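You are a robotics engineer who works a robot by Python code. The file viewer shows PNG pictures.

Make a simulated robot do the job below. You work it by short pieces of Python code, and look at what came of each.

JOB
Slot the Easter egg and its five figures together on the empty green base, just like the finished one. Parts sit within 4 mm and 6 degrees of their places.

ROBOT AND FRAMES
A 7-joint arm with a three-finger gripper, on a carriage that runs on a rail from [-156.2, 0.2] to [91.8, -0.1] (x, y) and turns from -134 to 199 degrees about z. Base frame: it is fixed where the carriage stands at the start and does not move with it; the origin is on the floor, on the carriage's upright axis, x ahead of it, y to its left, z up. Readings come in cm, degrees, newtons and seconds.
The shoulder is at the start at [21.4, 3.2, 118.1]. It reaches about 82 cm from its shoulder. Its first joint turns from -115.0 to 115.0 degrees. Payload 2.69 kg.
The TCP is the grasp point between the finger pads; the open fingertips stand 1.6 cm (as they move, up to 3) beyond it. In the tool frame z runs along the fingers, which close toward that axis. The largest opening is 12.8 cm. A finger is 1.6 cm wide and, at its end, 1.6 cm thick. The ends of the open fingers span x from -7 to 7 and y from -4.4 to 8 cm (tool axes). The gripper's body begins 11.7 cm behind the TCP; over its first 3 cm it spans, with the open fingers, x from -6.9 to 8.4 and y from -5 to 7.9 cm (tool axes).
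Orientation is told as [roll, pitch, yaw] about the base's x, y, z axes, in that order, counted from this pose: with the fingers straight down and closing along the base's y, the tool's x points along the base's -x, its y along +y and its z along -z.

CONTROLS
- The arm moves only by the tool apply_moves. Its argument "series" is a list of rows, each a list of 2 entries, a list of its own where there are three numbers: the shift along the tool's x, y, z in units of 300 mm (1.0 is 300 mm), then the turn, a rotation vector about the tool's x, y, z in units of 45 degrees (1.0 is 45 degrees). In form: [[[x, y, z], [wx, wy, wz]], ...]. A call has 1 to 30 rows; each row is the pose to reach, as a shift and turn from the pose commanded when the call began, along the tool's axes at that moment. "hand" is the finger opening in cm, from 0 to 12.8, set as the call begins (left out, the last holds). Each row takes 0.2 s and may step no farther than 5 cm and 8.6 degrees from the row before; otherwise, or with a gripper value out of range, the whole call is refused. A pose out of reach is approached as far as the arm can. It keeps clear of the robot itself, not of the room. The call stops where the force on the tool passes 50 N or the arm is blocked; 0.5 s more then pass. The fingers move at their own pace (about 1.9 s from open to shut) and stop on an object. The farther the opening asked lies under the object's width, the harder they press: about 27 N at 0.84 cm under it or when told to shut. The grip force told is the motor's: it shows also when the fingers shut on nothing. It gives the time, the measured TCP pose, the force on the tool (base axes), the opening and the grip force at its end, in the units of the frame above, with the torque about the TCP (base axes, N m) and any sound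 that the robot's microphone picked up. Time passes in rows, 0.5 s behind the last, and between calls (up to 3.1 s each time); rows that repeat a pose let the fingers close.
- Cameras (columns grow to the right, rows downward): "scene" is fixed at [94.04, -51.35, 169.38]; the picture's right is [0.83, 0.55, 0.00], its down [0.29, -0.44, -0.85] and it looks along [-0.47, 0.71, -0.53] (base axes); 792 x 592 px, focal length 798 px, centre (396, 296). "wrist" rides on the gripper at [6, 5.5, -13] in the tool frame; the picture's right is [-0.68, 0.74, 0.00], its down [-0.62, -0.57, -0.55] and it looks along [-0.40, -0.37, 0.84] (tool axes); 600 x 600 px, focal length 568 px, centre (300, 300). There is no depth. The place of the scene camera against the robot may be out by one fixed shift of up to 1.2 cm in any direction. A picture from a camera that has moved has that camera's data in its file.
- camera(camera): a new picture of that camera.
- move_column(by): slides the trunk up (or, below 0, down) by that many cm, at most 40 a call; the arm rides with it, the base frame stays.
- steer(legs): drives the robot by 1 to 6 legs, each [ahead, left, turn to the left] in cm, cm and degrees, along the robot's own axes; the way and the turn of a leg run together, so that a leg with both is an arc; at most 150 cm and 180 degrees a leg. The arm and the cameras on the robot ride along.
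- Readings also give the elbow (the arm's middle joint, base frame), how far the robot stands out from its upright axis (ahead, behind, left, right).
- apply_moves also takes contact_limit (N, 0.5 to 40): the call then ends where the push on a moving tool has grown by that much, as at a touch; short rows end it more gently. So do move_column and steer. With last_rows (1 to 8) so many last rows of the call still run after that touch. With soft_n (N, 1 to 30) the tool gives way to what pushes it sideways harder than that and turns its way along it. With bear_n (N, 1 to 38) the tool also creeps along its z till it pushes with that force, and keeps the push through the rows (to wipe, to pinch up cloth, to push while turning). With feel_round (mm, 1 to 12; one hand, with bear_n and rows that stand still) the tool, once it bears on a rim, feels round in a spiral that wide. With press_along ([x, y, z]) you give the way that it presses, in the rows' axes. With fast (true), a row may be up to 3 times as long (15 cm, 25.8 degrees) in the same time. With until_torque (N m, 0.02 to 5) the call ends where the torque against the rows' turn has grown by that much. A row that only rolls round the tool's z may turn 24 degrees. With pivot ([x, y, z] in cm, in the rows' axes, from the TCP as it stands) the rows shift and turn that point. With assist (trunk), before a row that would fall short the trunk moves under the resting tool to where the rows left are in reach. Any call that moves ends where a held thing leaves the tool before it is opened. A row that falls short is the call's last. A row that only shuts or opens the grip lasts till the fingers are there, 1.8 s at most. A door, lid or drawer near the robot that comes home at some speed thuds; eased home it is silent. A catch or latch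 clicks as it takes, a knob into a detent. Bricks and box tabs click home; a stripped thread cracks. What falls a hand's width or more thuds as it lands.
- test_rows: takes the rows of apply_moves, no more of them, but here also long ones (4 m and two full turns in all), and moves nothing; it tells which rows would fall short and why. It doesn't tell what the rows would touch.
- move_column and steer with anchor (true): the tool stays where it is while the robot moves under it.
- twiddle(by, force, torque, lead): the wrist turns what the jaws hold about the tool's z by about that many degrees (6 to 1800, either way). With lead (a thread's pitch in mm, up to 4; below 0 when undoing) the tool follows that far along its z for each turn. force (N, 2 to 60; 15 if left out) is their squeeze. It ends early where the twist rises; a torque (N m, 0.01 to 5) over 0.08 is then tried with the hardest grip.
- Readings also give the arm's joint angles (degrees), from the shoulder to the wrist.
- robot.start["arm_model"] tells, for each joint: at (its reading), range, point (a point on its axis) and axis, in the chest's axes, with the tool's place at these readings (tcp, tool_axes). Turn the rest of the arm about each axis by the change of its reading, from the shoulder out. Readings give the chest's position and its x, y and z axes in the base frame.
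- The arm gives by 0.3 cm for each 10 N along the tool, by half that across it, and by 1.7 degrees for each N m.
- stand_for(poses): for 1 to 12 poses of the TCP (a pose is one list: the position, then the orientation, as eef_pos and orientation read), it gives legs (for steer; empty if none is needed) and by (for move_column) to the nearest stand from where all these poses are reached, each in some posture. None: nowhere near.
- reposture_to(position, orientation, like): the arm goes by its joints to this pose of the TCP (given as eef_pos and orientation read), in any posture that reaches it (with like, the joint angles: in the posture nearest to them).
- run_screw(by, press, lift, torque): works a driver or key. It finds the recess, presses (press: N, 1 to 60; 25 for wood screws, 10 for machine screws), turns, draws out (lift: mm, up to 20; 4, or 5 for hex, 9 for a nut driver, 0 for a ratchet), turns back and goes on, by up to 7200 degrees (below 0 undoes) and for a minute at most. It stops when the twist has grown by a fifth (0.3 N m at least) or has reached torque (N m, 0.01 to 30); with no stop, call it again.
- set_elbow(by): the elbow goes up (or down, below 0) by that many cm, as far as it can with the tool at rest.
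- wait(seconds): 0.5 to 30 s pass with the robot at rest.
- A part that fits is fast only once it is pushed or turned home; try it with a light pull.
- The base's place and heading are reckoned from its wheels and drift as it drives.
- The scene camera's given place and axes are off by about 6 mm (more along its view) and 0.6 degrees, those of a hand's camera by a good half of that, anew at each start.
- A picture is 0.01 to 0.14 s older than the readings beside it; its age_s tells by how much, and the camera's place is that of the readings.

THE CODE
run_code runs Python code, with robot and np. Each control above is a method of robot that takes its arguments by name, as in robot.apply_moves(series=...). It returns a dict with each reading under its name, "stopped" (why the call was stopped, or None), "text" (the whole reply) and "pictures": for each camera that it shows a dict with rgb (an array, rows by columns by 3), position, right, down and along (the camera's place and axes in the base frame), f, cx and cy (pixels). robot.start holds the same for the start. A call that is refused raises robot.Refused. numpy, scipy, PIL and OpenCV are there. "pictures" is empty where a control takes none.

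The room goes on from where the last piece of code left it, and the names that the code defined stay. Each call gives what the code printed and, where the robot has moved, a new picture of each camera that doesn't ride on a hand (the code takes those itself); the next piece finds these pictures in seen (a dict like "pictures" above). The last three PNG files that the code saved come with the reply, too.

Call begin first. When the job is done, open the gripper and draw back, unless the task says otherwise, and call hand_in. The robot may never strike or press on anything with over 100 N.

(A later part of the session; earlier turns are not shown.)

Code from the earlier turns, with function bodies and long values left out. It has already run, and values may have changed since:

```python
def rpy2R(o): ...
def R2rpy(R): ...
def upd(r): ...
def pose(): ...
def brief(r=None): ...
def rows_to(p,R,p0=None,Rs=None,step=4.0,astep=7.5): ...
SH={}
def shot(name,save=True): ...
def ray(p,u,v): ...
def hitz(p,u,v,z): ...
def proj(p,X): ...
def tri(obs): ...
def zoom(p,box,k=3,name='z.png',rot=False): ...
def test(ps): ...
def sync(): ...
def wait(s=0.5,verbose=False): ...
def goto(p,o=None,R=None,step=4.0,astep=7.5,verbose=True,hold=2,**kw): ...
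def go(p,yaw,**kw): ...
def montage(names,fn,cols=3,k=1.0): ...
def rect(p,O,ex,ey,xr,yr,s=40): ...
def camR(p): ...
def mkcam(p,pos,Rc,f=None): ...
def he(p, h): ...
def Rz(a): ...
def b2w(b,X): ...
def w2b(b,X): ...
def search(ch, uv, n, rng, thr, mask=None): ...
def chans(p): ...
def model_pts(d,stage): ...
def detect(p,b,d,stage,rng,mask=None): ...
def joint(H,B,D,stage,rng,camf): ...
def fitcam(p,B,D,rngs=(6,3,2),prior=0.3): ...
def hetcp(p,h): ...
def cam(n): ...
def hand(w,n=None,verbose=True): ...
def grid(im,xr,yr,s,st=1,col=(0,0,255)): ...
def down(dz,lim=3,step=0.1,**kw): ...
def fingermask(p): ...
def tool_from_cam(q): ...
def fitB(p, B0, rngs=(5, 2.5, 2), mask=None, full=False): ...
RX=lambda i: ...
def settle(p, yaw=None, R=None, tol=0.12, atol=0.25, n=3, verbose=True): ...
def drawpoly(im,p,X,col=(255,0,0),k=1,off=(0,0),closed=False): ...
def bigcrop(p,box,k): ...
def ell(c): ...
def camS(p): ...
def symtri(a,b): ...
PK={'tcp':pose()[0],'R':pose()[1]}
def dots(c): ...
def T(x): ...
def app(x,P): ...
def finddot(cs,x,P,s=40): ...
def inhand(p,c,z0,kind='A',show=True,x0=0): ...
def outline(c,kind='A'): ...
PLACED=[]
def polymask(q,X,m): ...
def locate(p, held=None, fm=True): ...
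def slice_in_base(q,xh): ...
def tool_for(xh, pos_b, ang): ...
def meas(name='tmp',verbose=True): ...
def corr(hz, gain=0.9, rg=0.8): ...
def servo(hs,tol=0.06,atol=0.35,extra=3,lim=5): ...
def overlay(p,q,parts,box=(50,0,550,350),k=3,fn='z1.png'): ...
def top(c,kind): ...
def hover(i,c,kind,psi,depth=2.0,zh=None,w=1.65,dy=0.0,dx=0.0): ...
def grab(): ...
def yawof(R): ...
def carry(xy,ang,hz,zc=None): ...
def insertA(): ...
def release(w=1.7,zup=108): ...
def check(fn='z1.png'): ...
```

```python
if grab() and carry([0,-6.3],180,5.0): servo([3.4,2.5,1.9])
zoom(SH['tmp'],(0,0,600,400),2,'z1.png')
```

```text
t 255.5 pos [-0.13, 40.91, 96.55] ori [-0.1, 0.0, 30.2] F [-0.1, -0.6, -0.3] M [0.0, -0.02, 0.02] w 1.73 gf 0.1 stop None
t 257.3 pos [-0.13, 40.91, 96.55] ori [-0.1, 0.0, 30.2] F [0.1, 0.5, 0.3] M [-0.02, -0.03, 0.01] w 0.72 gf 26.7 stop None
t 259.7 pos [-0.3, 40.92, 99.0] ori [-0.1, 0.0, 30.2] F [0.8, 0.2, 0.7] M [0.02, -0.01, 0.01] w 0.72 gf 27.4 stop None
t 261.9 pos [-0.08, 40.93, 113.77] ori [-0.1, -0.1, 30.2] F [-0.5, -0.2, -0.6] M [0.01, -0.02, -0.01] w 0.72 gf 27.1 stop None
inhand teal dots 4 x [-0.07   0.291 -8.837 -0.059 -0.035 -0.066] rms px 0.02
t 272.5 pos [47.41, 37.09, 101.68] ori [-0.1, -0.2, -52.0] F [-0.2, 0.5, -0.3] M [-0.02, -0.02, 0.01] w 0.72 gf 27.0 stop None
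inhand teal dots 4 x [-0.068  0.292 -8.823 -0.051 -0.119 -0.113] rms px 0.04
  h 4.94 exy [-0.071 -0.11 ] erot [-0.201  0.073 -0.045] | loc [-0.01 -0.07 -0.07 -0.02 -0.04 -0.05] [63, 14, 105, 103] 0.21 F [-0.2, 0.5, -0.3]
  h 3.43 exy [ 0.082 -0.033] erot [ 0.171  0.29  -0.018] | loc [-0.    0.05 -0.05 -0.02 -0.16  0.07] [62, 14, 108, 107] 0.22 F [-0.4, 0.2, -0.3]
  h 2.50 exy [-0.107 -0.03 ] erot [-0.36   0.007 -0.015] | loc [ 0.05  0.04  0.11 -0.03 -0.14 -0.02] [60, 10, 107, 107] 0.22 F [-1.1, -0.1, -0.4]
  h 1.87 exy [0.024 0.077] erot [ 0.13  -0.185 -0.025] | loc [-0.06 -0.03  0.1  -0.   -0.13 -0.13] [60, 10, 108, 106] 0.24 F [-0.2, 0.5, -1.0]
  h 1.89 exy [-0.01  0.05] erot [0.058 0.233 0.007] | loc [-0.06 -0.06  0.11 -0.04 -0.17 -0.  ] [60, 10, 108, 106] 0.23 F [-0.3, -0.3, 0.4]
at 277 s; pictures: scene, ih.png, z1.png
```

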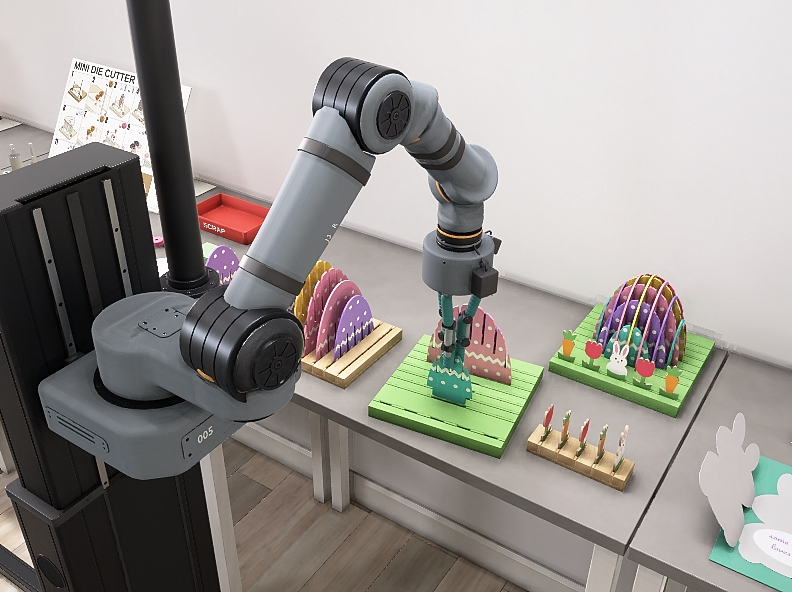

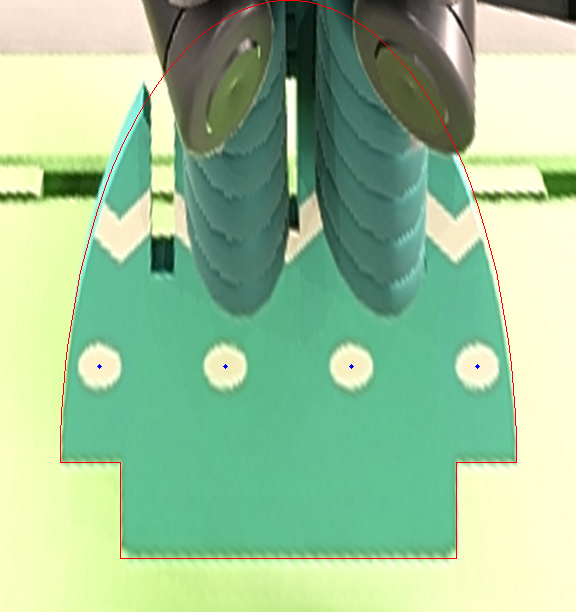

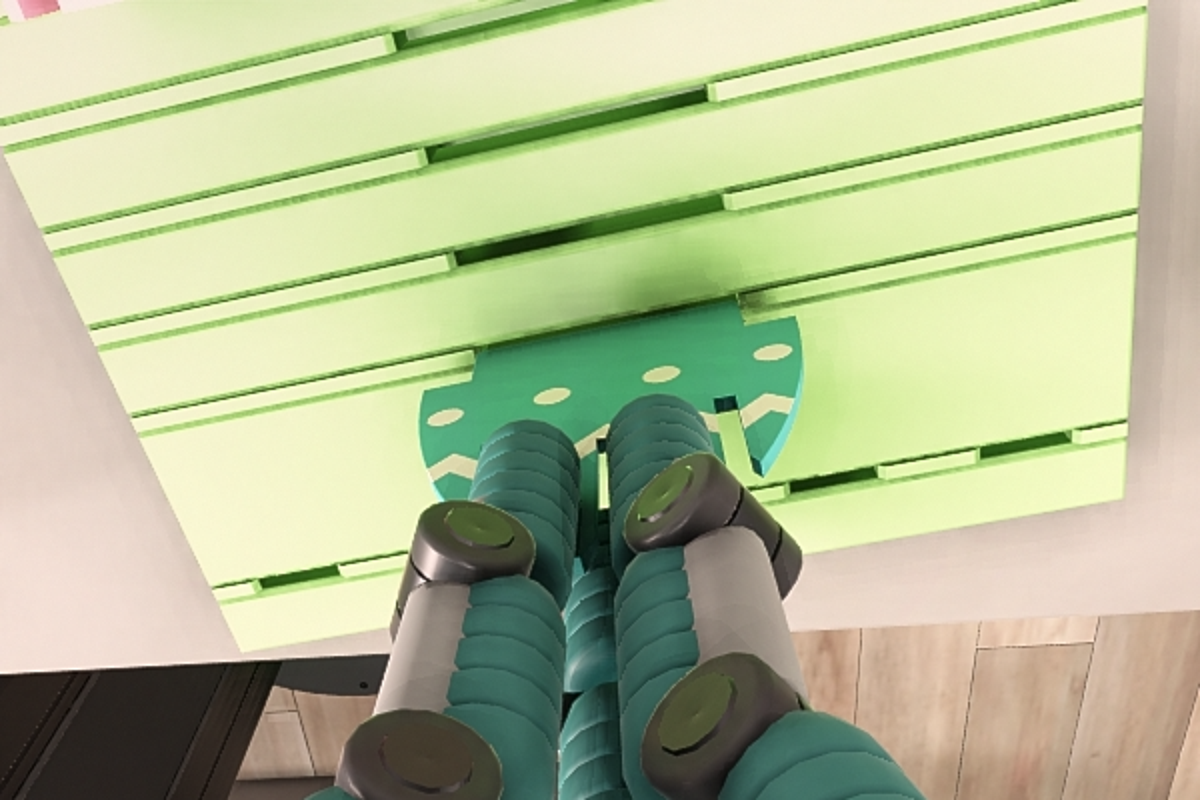

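```python
if insertA() and release():
    PLACED.append(outline('teal')+[0,-6.3,0]); check()
    hover(6,'purple','A',30,depth=1.9,zh=103.4)
```

```text
t 278.3 pos [47.47, 37.03, 97.68] ori [-0.2, 0.1, -52.0] F [-0.3, -0.5, -0.4] M [-0.04, 0.01, 0.0] w 0.72 gf 26.9 stop None
  h 0.95 exy [0.045 0.001] erot [0.    0.25  0.004] | loc [ 0.07  0.08 -0.06 -0.02 -0.1  -0.  ] [58, 10, 105, 105] 0.23 F [-0.3, -0.5, -0.4]
t 281.6 pos [47.56, 37.16, 96.76] ori [-0.1, 0.1, -52.0] F [1.1, 0.2, 0.0] M [0.03, -0.03, 0.01] w 0.72 gf 26.8 stop stopped in row 13: the force on the tool changed by as much as was asked; the commanded pose now lies on the row's line, as far along as the tool got
  h -0.01 exy [-0.028 -0.005] erot [ 0.051  0.165 -0.004] | loc [-0.11 -0.08 -0.09 -0.02 -0.1  -0.01] [56, 10, 105, 103] 0.24 F [1.1, 0.2, 0.0]
t 282.8 pos [47.56, 37.16, 96.76] ori [-0.2, 0.1, -52.0] F [0.4, 0.2, 0.4] M [0.01, 0.01, -0.02] w 1.72 gf 0.1 stop None
t 285.1 pos [47.41, 37.15, 99.68] ori [-0.1, 0.1, -52.0] F [0.4, 0.6, -0.3] M [0.0, 0.01, 0.02] w 1.72 gf 0.0 stop None
t 286.3 pos [47.34, 37.18, 107.65] ori [-0.2, 0.1, -51.8] F [0.2, -0.1, 0.5] M [-0.01, 0.0, -0.02] w 1.72 gf 0.1 stop None
[ 0.181 -0.109  0.003 -0.001 -0.021 -0.232] [67, 8, 90, 90] 0.2020079755319338
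t 294.2 pos [12.85, 40.94, 103.28] ori [-0.3, 0.3, 30.2] F [0.9, 0.6, 0.1] M [-0.02, 0.02, 0.03] w 1.72 gf 0.0 stop None
at 294 s; pictures: scene, z1.png, hv.png
```

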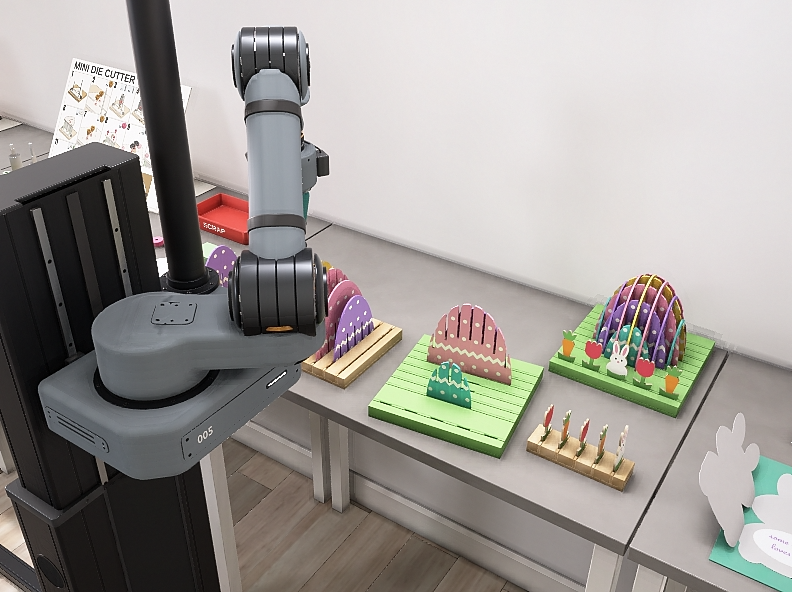

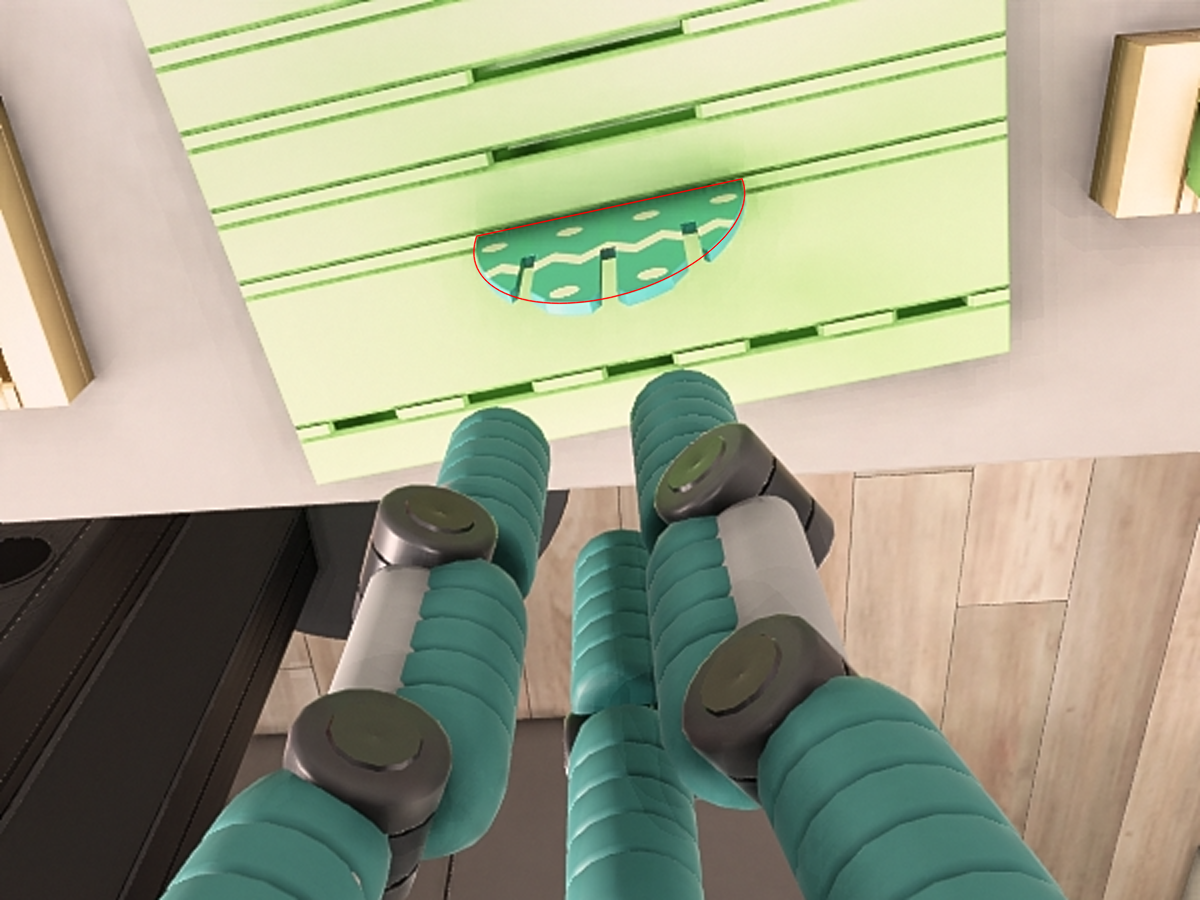

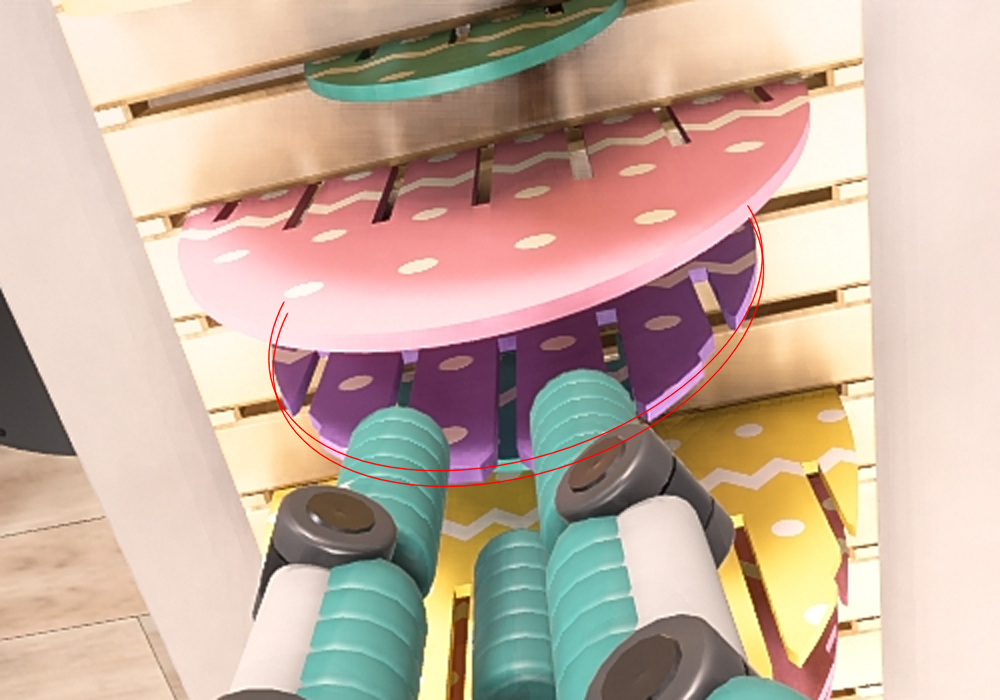

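```python
if grab() and carry([0,-4.2],180,5.0): servo([3.4,2.5,1.9])
zoom(SH['tmp'],(0,0,600,400),2,'z1.png')
```

```text
t 297.1 pos [12.95, 41.09, 100.5] ori [-0.3, 0.3, 30.1] F [-0.5, 0.2, 0.8] M [0.0, 0.01, 0.01] w 1.72 gf 0.1 stop None
t 298.9 pos [12.96, 41.08, 100.5] ori [-0.4, 0.3, 29.5] F [-0.5, 0.2, -0.6] M [0.03, 0.0, -0.01] w 0.69 gf 26.8 stop None
t 301.3 pos [12.97, 41.05, 103.13] ori [-0.4, 0.3, 29.6] F [-0.5, 0.2, 0.9] M [0.03, -0.01, 0.0] w 0.69 gf 26.6 stop None
t 303.6 pos [12.94, 40.87, 117.51] ori [-0.4, 0.3, 29.6] F [-0.9, -0.1, -0.5] M [0.0, 0.01, -0.01] w 0.69 gf 27.1 stop None
inhand purple dots 8 x [ -0.004   0.221 -12.718  -0.657   0.286   0.059] rms px 0.05
t 313.0 pos [47.01, 39.24, 105.46] ori [-0.4, -0.5, -52.5] F [-0.3, 0.2, 0.3] M [-0.01, 0.0, 0.02] w 0.69 gf 27.3 stop None
inhand purple dots 8 x [ -0.007   0.236 -12.72   -0.558   0.294  -0.011] rms px 0.02
  h 4.85 exy [-0.036 -0.06 ] erot [-0.067 -0.21  -0.372] | loc [ 0.19 -0.03 -0.04  0.01 -0.01  0.02] [64, 8, 94, 96] 0.18 F [-0.3, 0.2, 0.3]
  h 3.30 exy [0.031 0.032] erot [ 0.006 -0.17   0.173] | loc [ 0.05 -0.01 -0.01 -0.   -0.02 -0.14] [68, 6, 91, 94] 0.19 F [-0.4, -2.4, -0.7]
  h 2.62 exy [-0.065 -0.122] erot [-0.065  0.13  -0.179] | loc [ 0.03 -0.18 -0.1  -0.01 -0.03 -0.19] [67, 4, 88, 91] 0.21 F [0.0, -0.6, -0.3]
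  h 1.88 exy [-0.006 -0.022] erot [-0.074  0.101 -0.195] | loc [-0.   -0.13 -0.01 -0.01 -0.06 -0.2 ] [69, 4, 83, 82] 0.2 F [0.5, -0.7, -1.1]
at 316 s; pictures: scene, ih.png, z1.png
```

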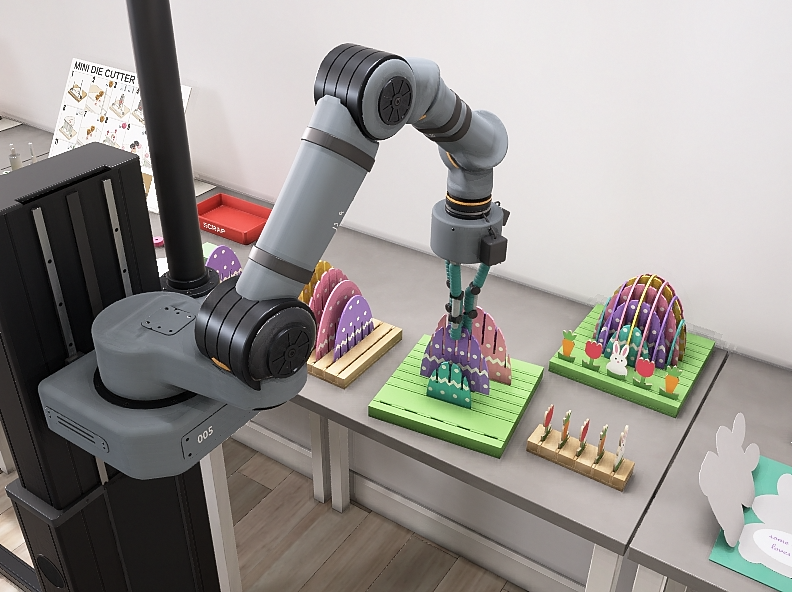

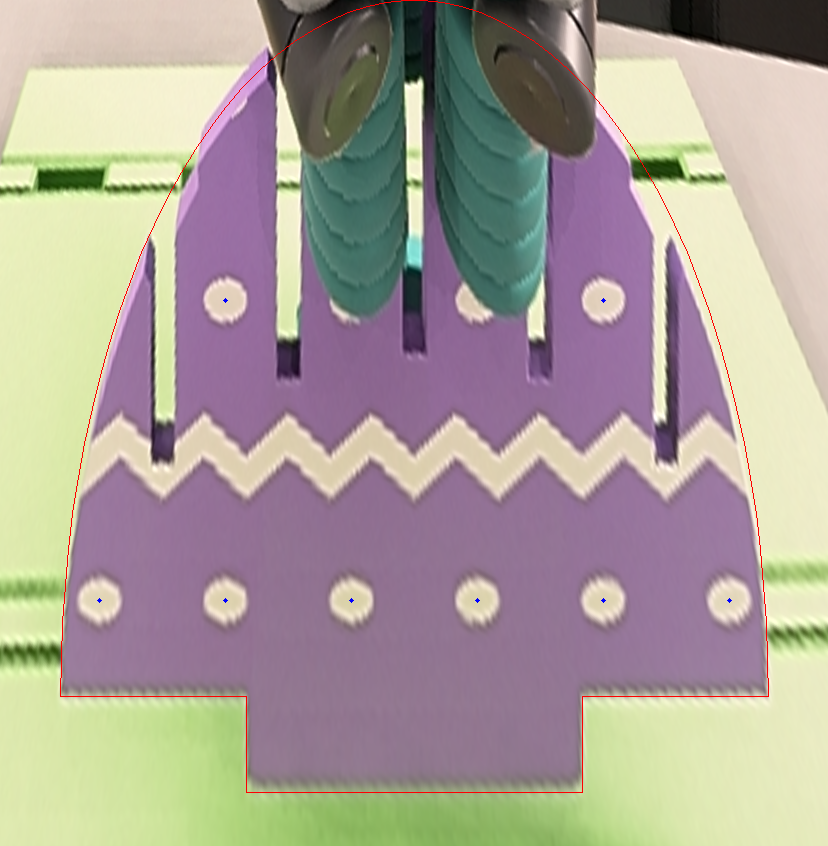

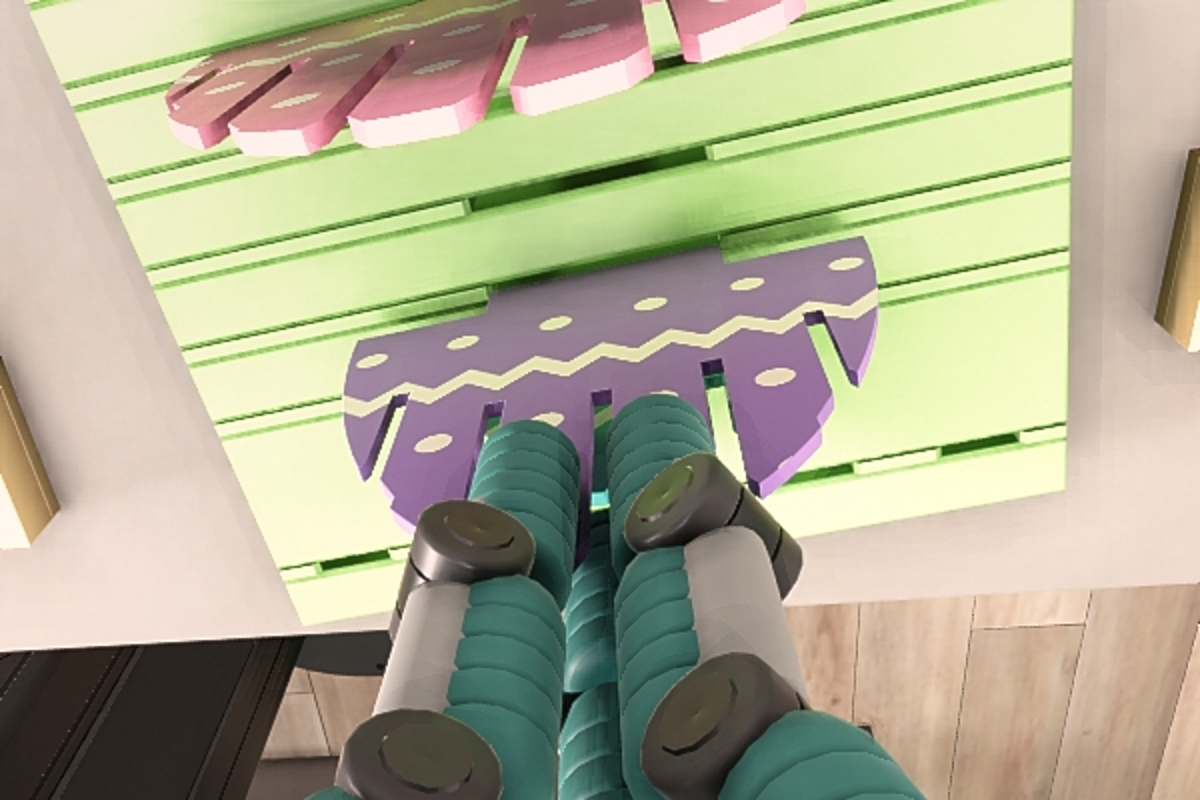

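```python
if insertA() and release():
    PLACED.append(outline('purple')+[0,-4.2,0]); check()
    hover(4,'yellow','A',30,depth=1.6)
```

```text
t 317.8 pos [47.32, 39.41, 101.52] ori [-0.8, -0.6, -52.1] F [-0.2, -0.5, -0.2] M [-0.07, 0.02, 0.03] w 0.69 gf 26.8 stop None
  h 0.99 exy [-0.026  0.021] erot [-0.359  0.073 -0.158] | loc [-0.05 -0.04  0.04  0.01 -0.03 -0.16] [68, 4, 73, 80] 0.2 F [-0.2, -0.5, -0.2]
t 321.1 pos [47.24, 39.18, 100.56] ori [-0.7, -0.4, -52.2] F [-0.2, 0.8, 1.5] M [-0.02, 0.06, -0.01] w 0.69 gf 27.4 stop stopped in row 13: the force on the tool changed by as much as was asked; the commanded pose now lies on the row's line, as far along as the tool got
  h -0.04 exy [ 0.011 -0.003] erot [-0.147  0.069 -0.165] | loc [ 0.08  0.12 -0.03 -0.   -0.04 -0.07] [67, 4, 76, 78] 0.2 F [-0.2, 0.8, 1.5]
t 322.2 pos [47.25, 39.25, 100.54] ori [-0.7, -0.4, -52.2] F [-0.3, -0.2, 0.3] M [-0.01, 0.02, -0.01] w 1.72 gf 0.0 stop None
t 324.6 pos [47.16, 39.43, 103.54] ori [-0.7, -0.3, -52.2] F [-0.5, -0.4, 0.2] M [0.03, -0.02, 0.01] w 1.72 gf 0.0 stop None
t 325.6 pos [47.28, 39.38, 108.0] ori [-0.7, -0.3, -52.2] F [-0.7, -0.4, 0.4] M [-0.01, 0.02, 0.01] w 1.72 gf 0.2 stop None
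[ 0.11  -0.123 -0.11   0.004 -0.015 -0.085] [68, 4, 82, 85] 0.19712740166783482
t 331.0 pos [17.93, 41.06, 105.6] ori [-0.1, -0.1, 30.1] F [0.6, -0.2, -0.1] M [0.01, -0.02, 0.01] w 1.72 gf 0.0 stop None
at 331 s; pictures: scene, z1.png, hv.png
```

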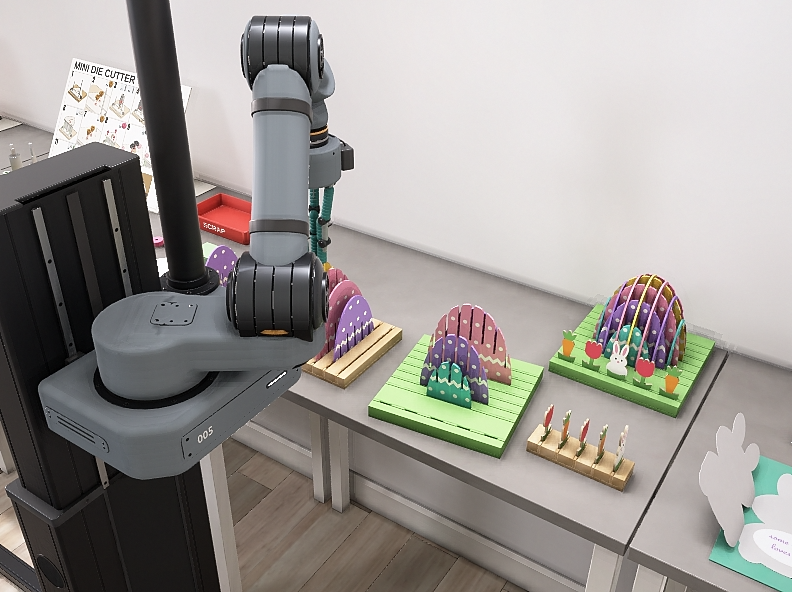

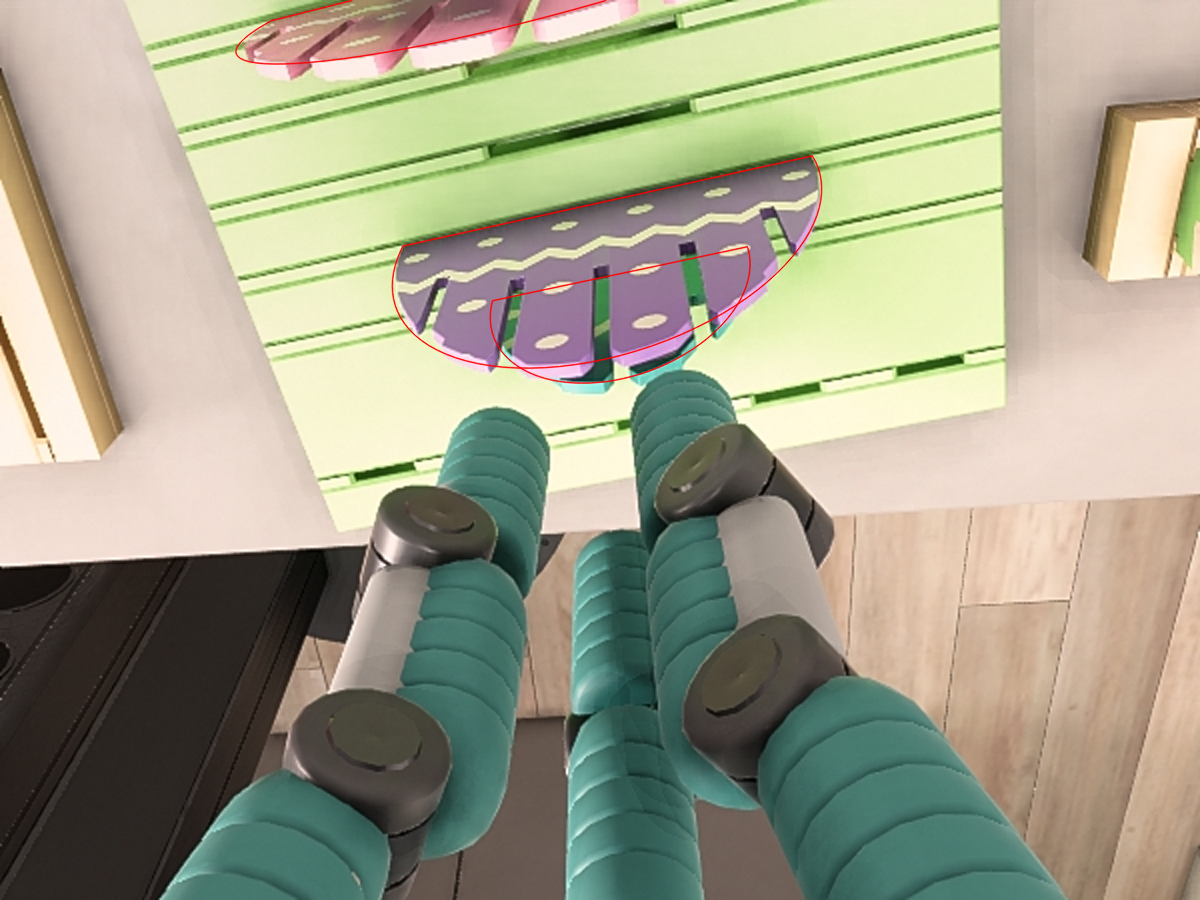

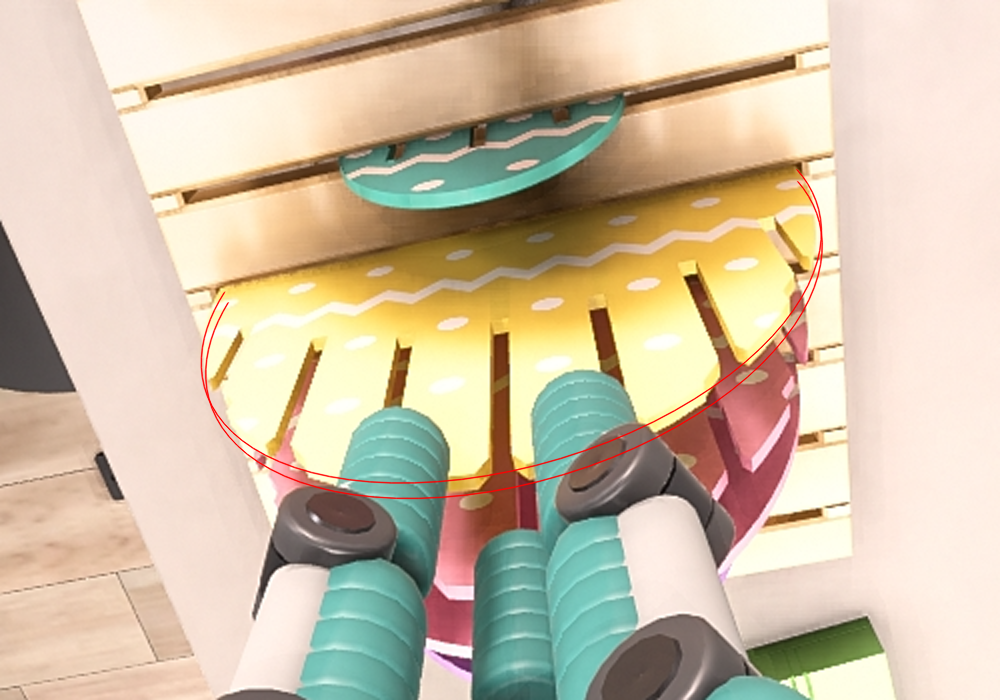

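```python
if grab() and carry([0,0],0,5.0): servo([3.4,2.5,1.9])
zoom(SH['tmp'],(0,0,600,400),2,'z1.png')
```

```text
t 333.4 pos [17.95, 40.98, 103.21] ori [-0.1, -0.1, 30.1] F [-0.4, -0.3, 0.3] M [0.01, -0.01, 0.0] w 1.72 gf 0.1 stop None
t 335.0 pos [17.96, 40.98, 103.18] ori [-0.2, -0.2, 30.1] F [0.2, 0.3, 0.7] M [-0.05, -0.07, 0.02] w 0.73 gf 26.7 stop None
t 337.4 pos [17.92, 40.96, 105.76] ori [0.4, 0.3, 30.2] F [0.0, 0.0, -0.5] M [0.04, 0.0, -0.02] w 0.73 gf 26.7 stop None
t 339.6 pos [17.86, 41.02, 120.22] ori [0.3, 0.3, 30.1] F [-0.7, 0.5, 0.1] M [0.01, -0.01, 0.02] w 0.73 gf 26.9 stop None
inhand yellow dots 14 x [  0.057   0.226 -15.485  -0.509  -0.291  -0.014] rms px 0.08
t 350.0 pos [46.9, 42.93, 108.22] ori [0.0, -0.6, 128.1] F [0.3, -0.3, 0.0] M [-0.03, 0.01, -0.01] w 0.73 gf 26.7 stop None
inhand yellow dots 14 x [  0.059   0.209 -15.474  -0.564  -0.286  -0.059] rms px 0.04
  h 4.94 exy [-0.039  0.147] erot [-0.034  0.028  0.052] | loc [-0.19 -0.07  0.04  0.01  0.02 -0.11] [44, 4, 78, 80] 0.19 F [0.3, -0.3, 0.0]
  h 3.41 exy [-0.047 -0.04 ] erot [-0.037  0.029  0.027] | loc [-0.04  0.06  0.12  0.    0.02 -0.14] [53, 0, 76, 73] 0.25 F [0.1, 0.2, 0.2]
  h 2.51 exy [-0.026 -0.043] erot [-0.039  0.027  0.053] | loc [-0.03 -0.08 -0.01  0.    0.01 -0.11] [58, 0, 70, 69] 0.23 F [-0.3, 0.7, -0.6]
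  h 1.94 exy [0.095 0.067] erot [-0.03   0.033  0.073] | loc [-0.06  0.06 -0.07  0.01  0.02 -0.09] [59, 0, 74, 75] 0.22 F [0.3, -0.3, 0.2]
  h 1.92 exy [-0.06  -0.015] erot [-0.036  0.032  0.084] | loc [-0.03  0.08 -0.05  0.01  0.02 -0.08] [62, 0, 69, 72] 0.2 F [0.3, 0.2, -0.5]
at 354 s; pictures: scene, ih.png, z1.png
```

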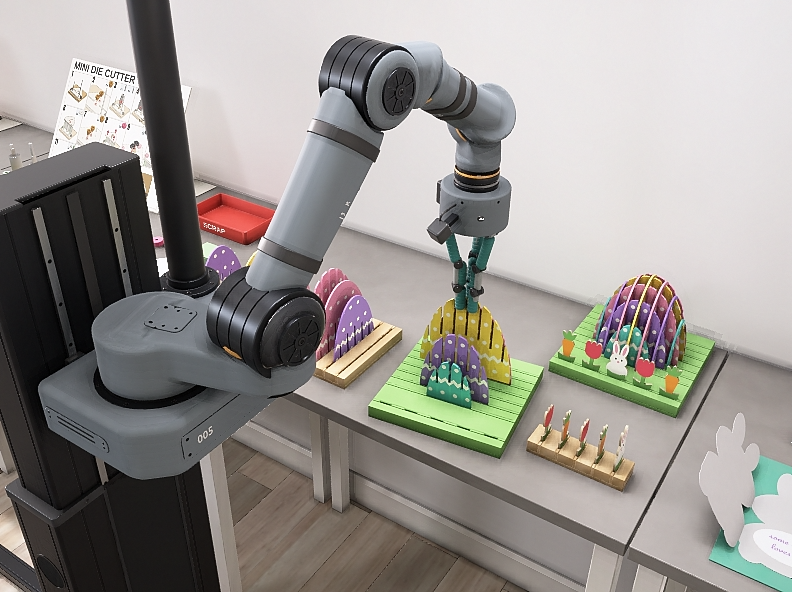

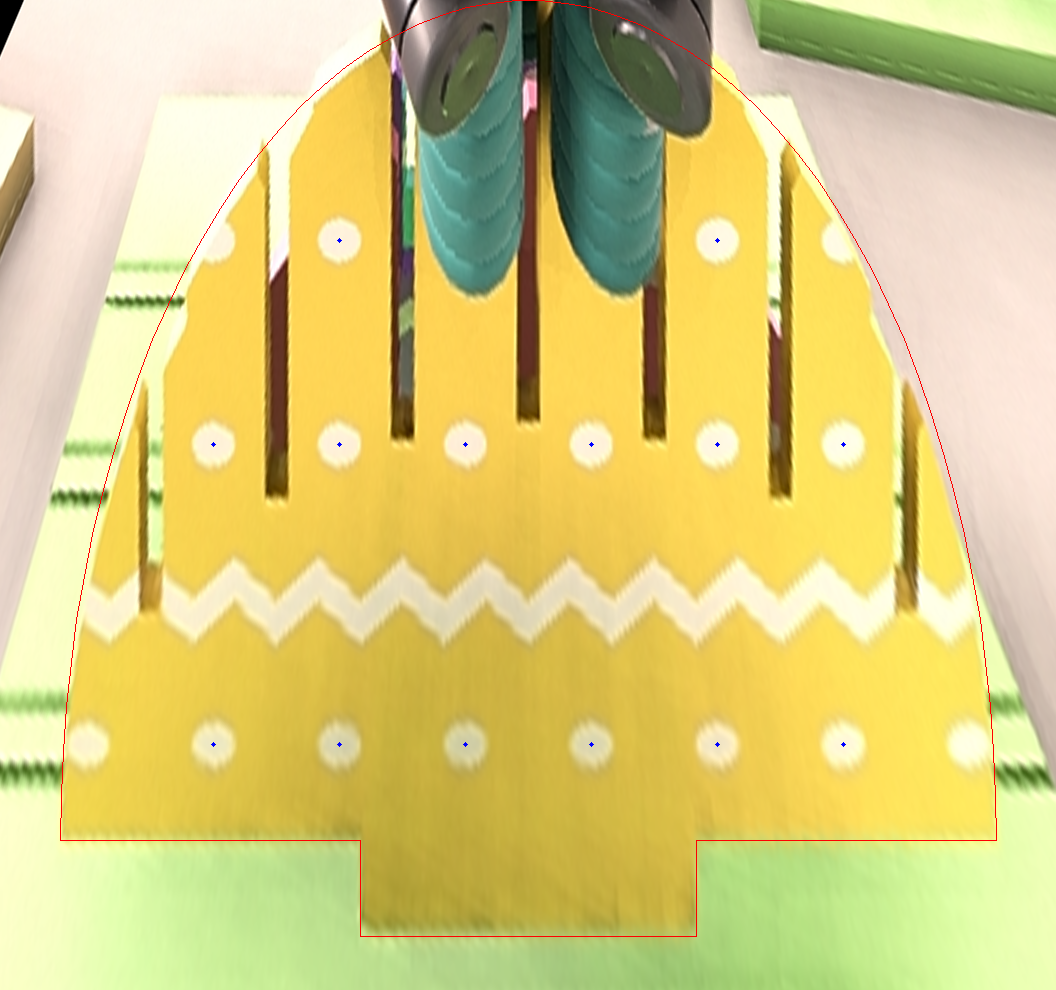

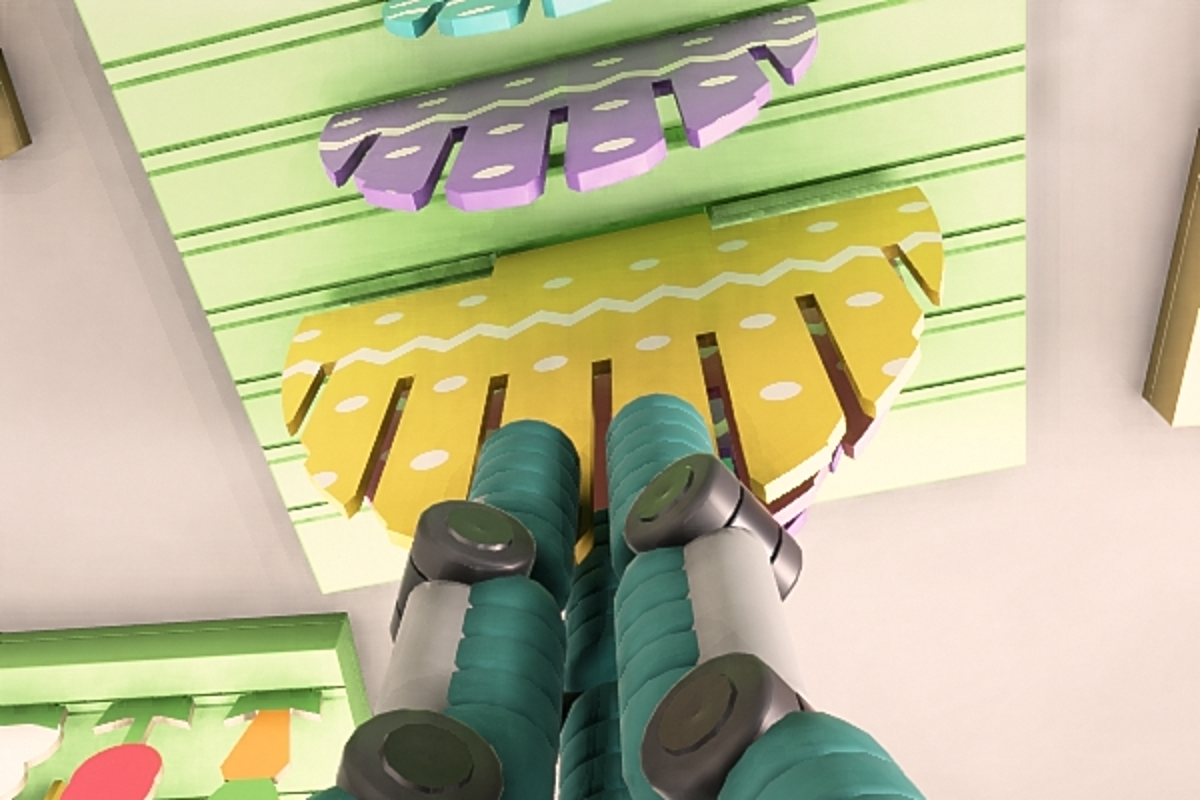

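```python
if insertA() and release(w=1.25,zup=110):
    PLACED.append(outline('yellow')+[0,0,0]); check()
    hover(3,'pink','A',30,depth=1.65,w=1.7)
```

```text
t 355.9 pos [46.79, 42.7, 104.32] ori [0.0, -0.7, 128.1] F [0.0, 0.5, 0.1] M [0.1, 0.01, -0.02] w 0.73 gf 27.1 stop None
  h 1.01 exy [-0.018 -0.022] erot [0.058 0.086 0.032] | loc [-0.02 -0.03  0.02  0.01  0.02 -0.13] [65, 0, 66, 73] 0.31 F [0.0, 0.5, 0.1]
t 359.3 pos [46.74, 42.64, 103.36] ori [-0.2, -0.6, 128.0] F [-0.2, -0.2, 1.2] M [0.03, -0.06, 0.02] w 0.73 gf 27.8 stop stopped in row 14: the force on the tool changed by as much as was asked; the commanded pose now lies on the row's line, as far along as the tool got
  h -0.03 exy [-0.037 -0.004] erot [ 0.081 -0.109  0.054] | loc [-0.06  0.03 -0.07  0.02  0.05 -0.01] [56, 0, 68, 70] 0.29 F [-0.2, -0.2, 1.2]
t 360.4 pos [46.79, 42.76, 103.37] ori [-0.1, -0.6, 128.0] F [-0.9, -0.3, 0.7] M [-0.02, 0.0, -0.03] w 1.17 gf 0.0 stop None
t 362.9 pos [46.67, 42.66, 106.35] ori [-0.2, -0.6, 128.0] F [-0.3, -0.7, 0.2] M [0.04, 0.03, 0.0] w 1.17 gf 0.0 stop None
t 363.7 pos [46.8, 42.69, 109.85] ori [-0.1, -0.6, 128.0] F [0.4, -0.9, -0.8] M [-0.02, 0.02, 0.02] w 1.17 gf 0.0 stop None
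[-0.056  0.05   0.085  0.003  0.003  0.042] [65, 0, 69, 72] 0.21444354967623122
t 371.3 pos [20.48, 41.07, 104.85] ori [-0.3, 0.2, 30.2] F [0.6, 0.3, 0.2] M [-0.03, -0.01, 0.01] w 1.72 gf 0.1 stop None
at 371 s; pictures: scene, z1.png, hv.png
```

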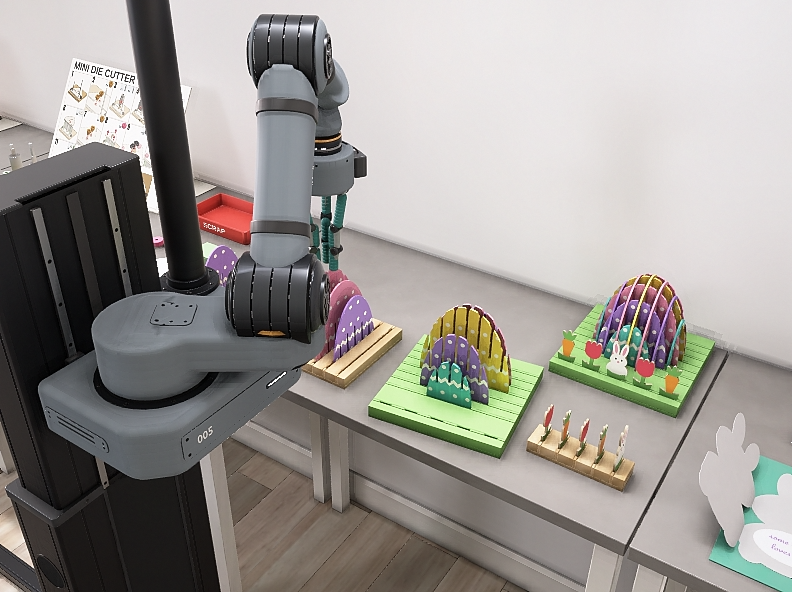

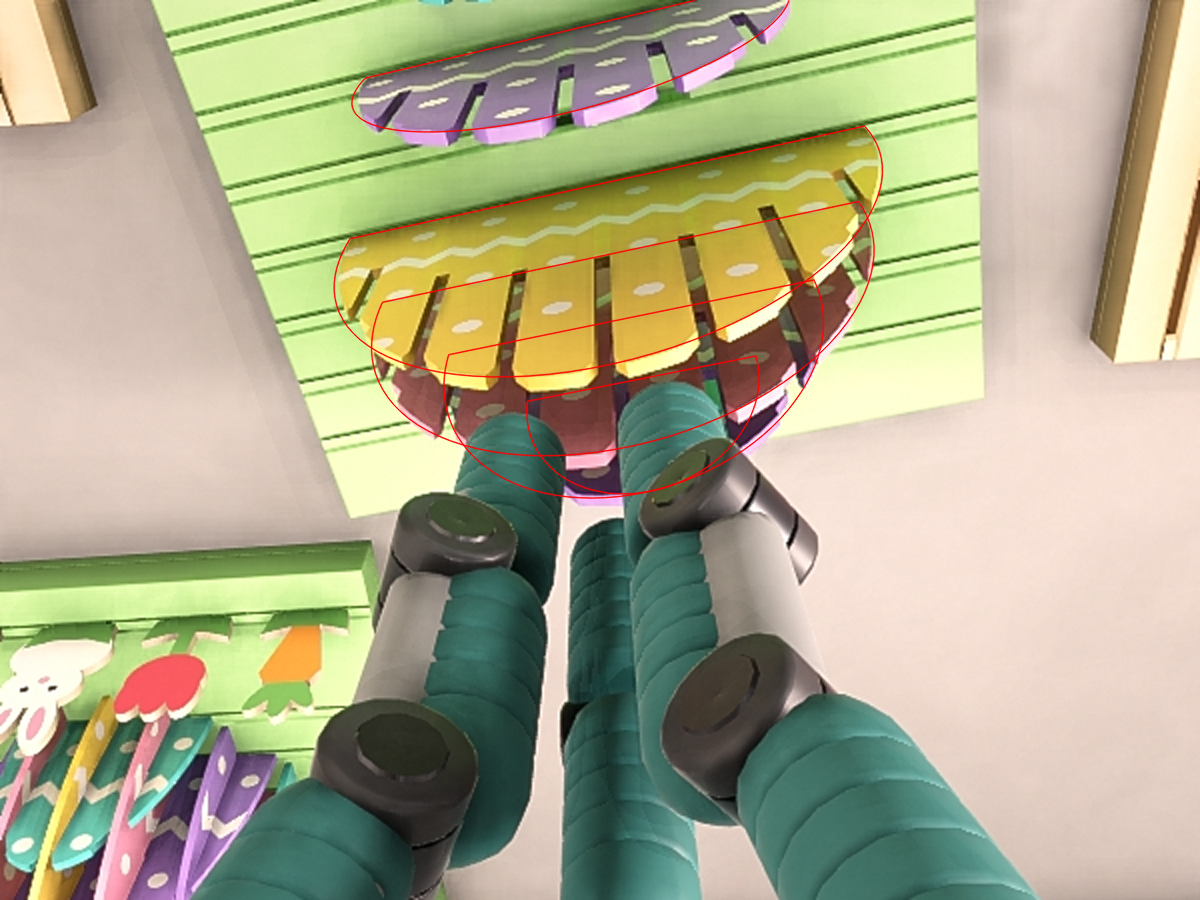

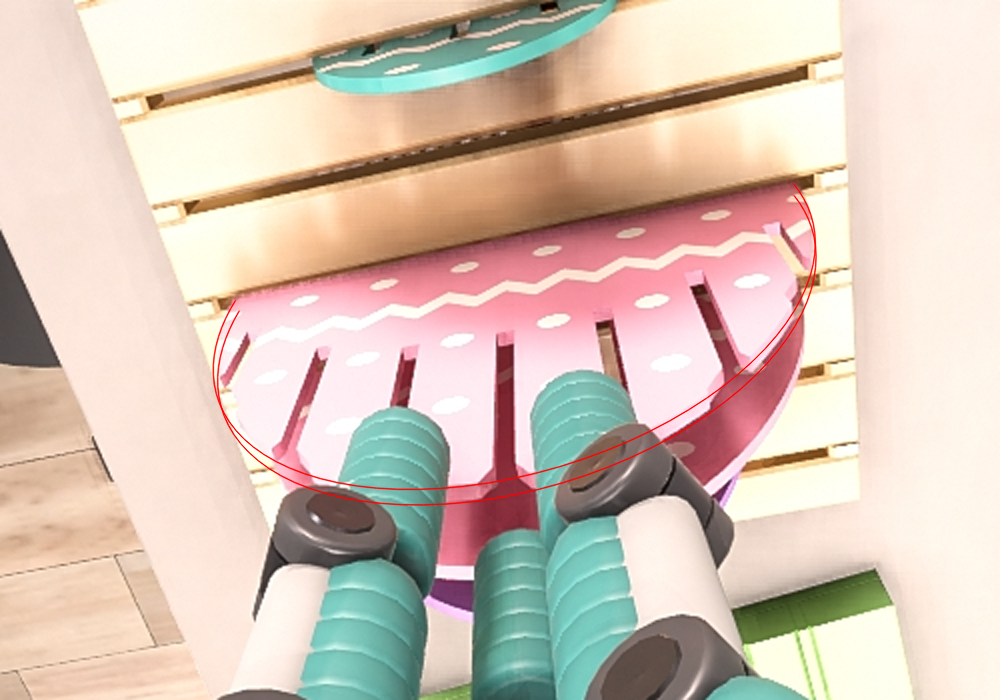

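```python
if grab() and carry([0,-2.1],180,9.0): servo([6,3.4,2.5,1.9])
zoom(SH['tmp'],(0,0,600,400),2,'z1.png')
```

```text
t 373.8 pos [20.57, 40.93, 102.78] ori [-0.3, 0.2, 30.2] F [0.2, 1.0, 0.7] M [-0.01, 0.04, 0.02] w 1.72 gf 0.0 stop None
t 375.4 pos [20.59, 40.94, 102.76] ori [-0.4, 0.1, 30.1] F [0.9, -0.9, 0.2] M [0.03, -0.08, -0.02] w 0.8 gf 27.1 stop None
t 377.8 pos [20.63, 40.96, 105.15] ori [-0.3, 0.2, 30.2] F [0.0, -0.5, -0.9] M [0.01, 0.0, 0.03] w 0.72 gf 27.2 stop None
t 380.0 pos [20.62, 40.9, 119.79] ori [-0.3, 0.2, 30.1] F [-0.3, 0.3, 0.8] M [0.0, 0.02, 0.04] w 0.72 gf 26.3 stop None
inhand pink dots 14 x [ -0.083   0.187 -14.902  -0.724   0.121  -0.059] rms px 0.04
t 388.1 pos [46.93, 41.3, 111.72] ori [-0.2, -0.4, -51.9] F [0.4, -0.4, 1.0] M [0.01, 0.0, -0.02] w 0.72 gf 26.7 stop None
inhand pink dots 14 x [ -0.086   0.18  -14.875  -0.689   0.126  -0.18 ] rms px 0.12
  h 8.96 exy [0.185 0.001] erot [ 0.241 -0.156 -0.196] | loc [ 0.11 -0.02 -0.03 -0.   -0.   -0.24] [44, 0, 36, 35] 0.16 F [0.4, -0.4, 1.0]
  h 5.89 exy [-0.017  0.059] erot [-0.055  0.358 -0.237] | loc [ 0.05 -0.01  0.03  0.   -0.01 -0.07] [53, 0, 31, 33] 0.16 F [0.2, -0.6, 0.2]
  h 3.43 exy [-0.058  0.138] erot [ 0.16  -0.212  0.307] | loc [ 0.05 -0.18 -0.07  0.   -0.01 -0.03] [66, 0, 38, 38] 0.18 F [-0.2, 0.0, 0.0]
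  h 2.49 exy [-0.003 -0.055] erot [-0.006  0.26  -0.225] | loc [-0.   -0.15  0.    0.   -0.02 -0.06] [69, 0, 36, 37] 0.19 F [-0.9, -0.3, 0.2]
  h 2.01 exy [-0.037  0.054] erot [ 0.272 -0.26  -0.198] | loc [ 0.04 -0.12 -0.02 -0.02 -0.02 -0.14] [72, 0, 38, 39] 0.2 F [0.6, -0.3, -0.8]
at 394 s; pictures: scene, ih.png, z1.png
```

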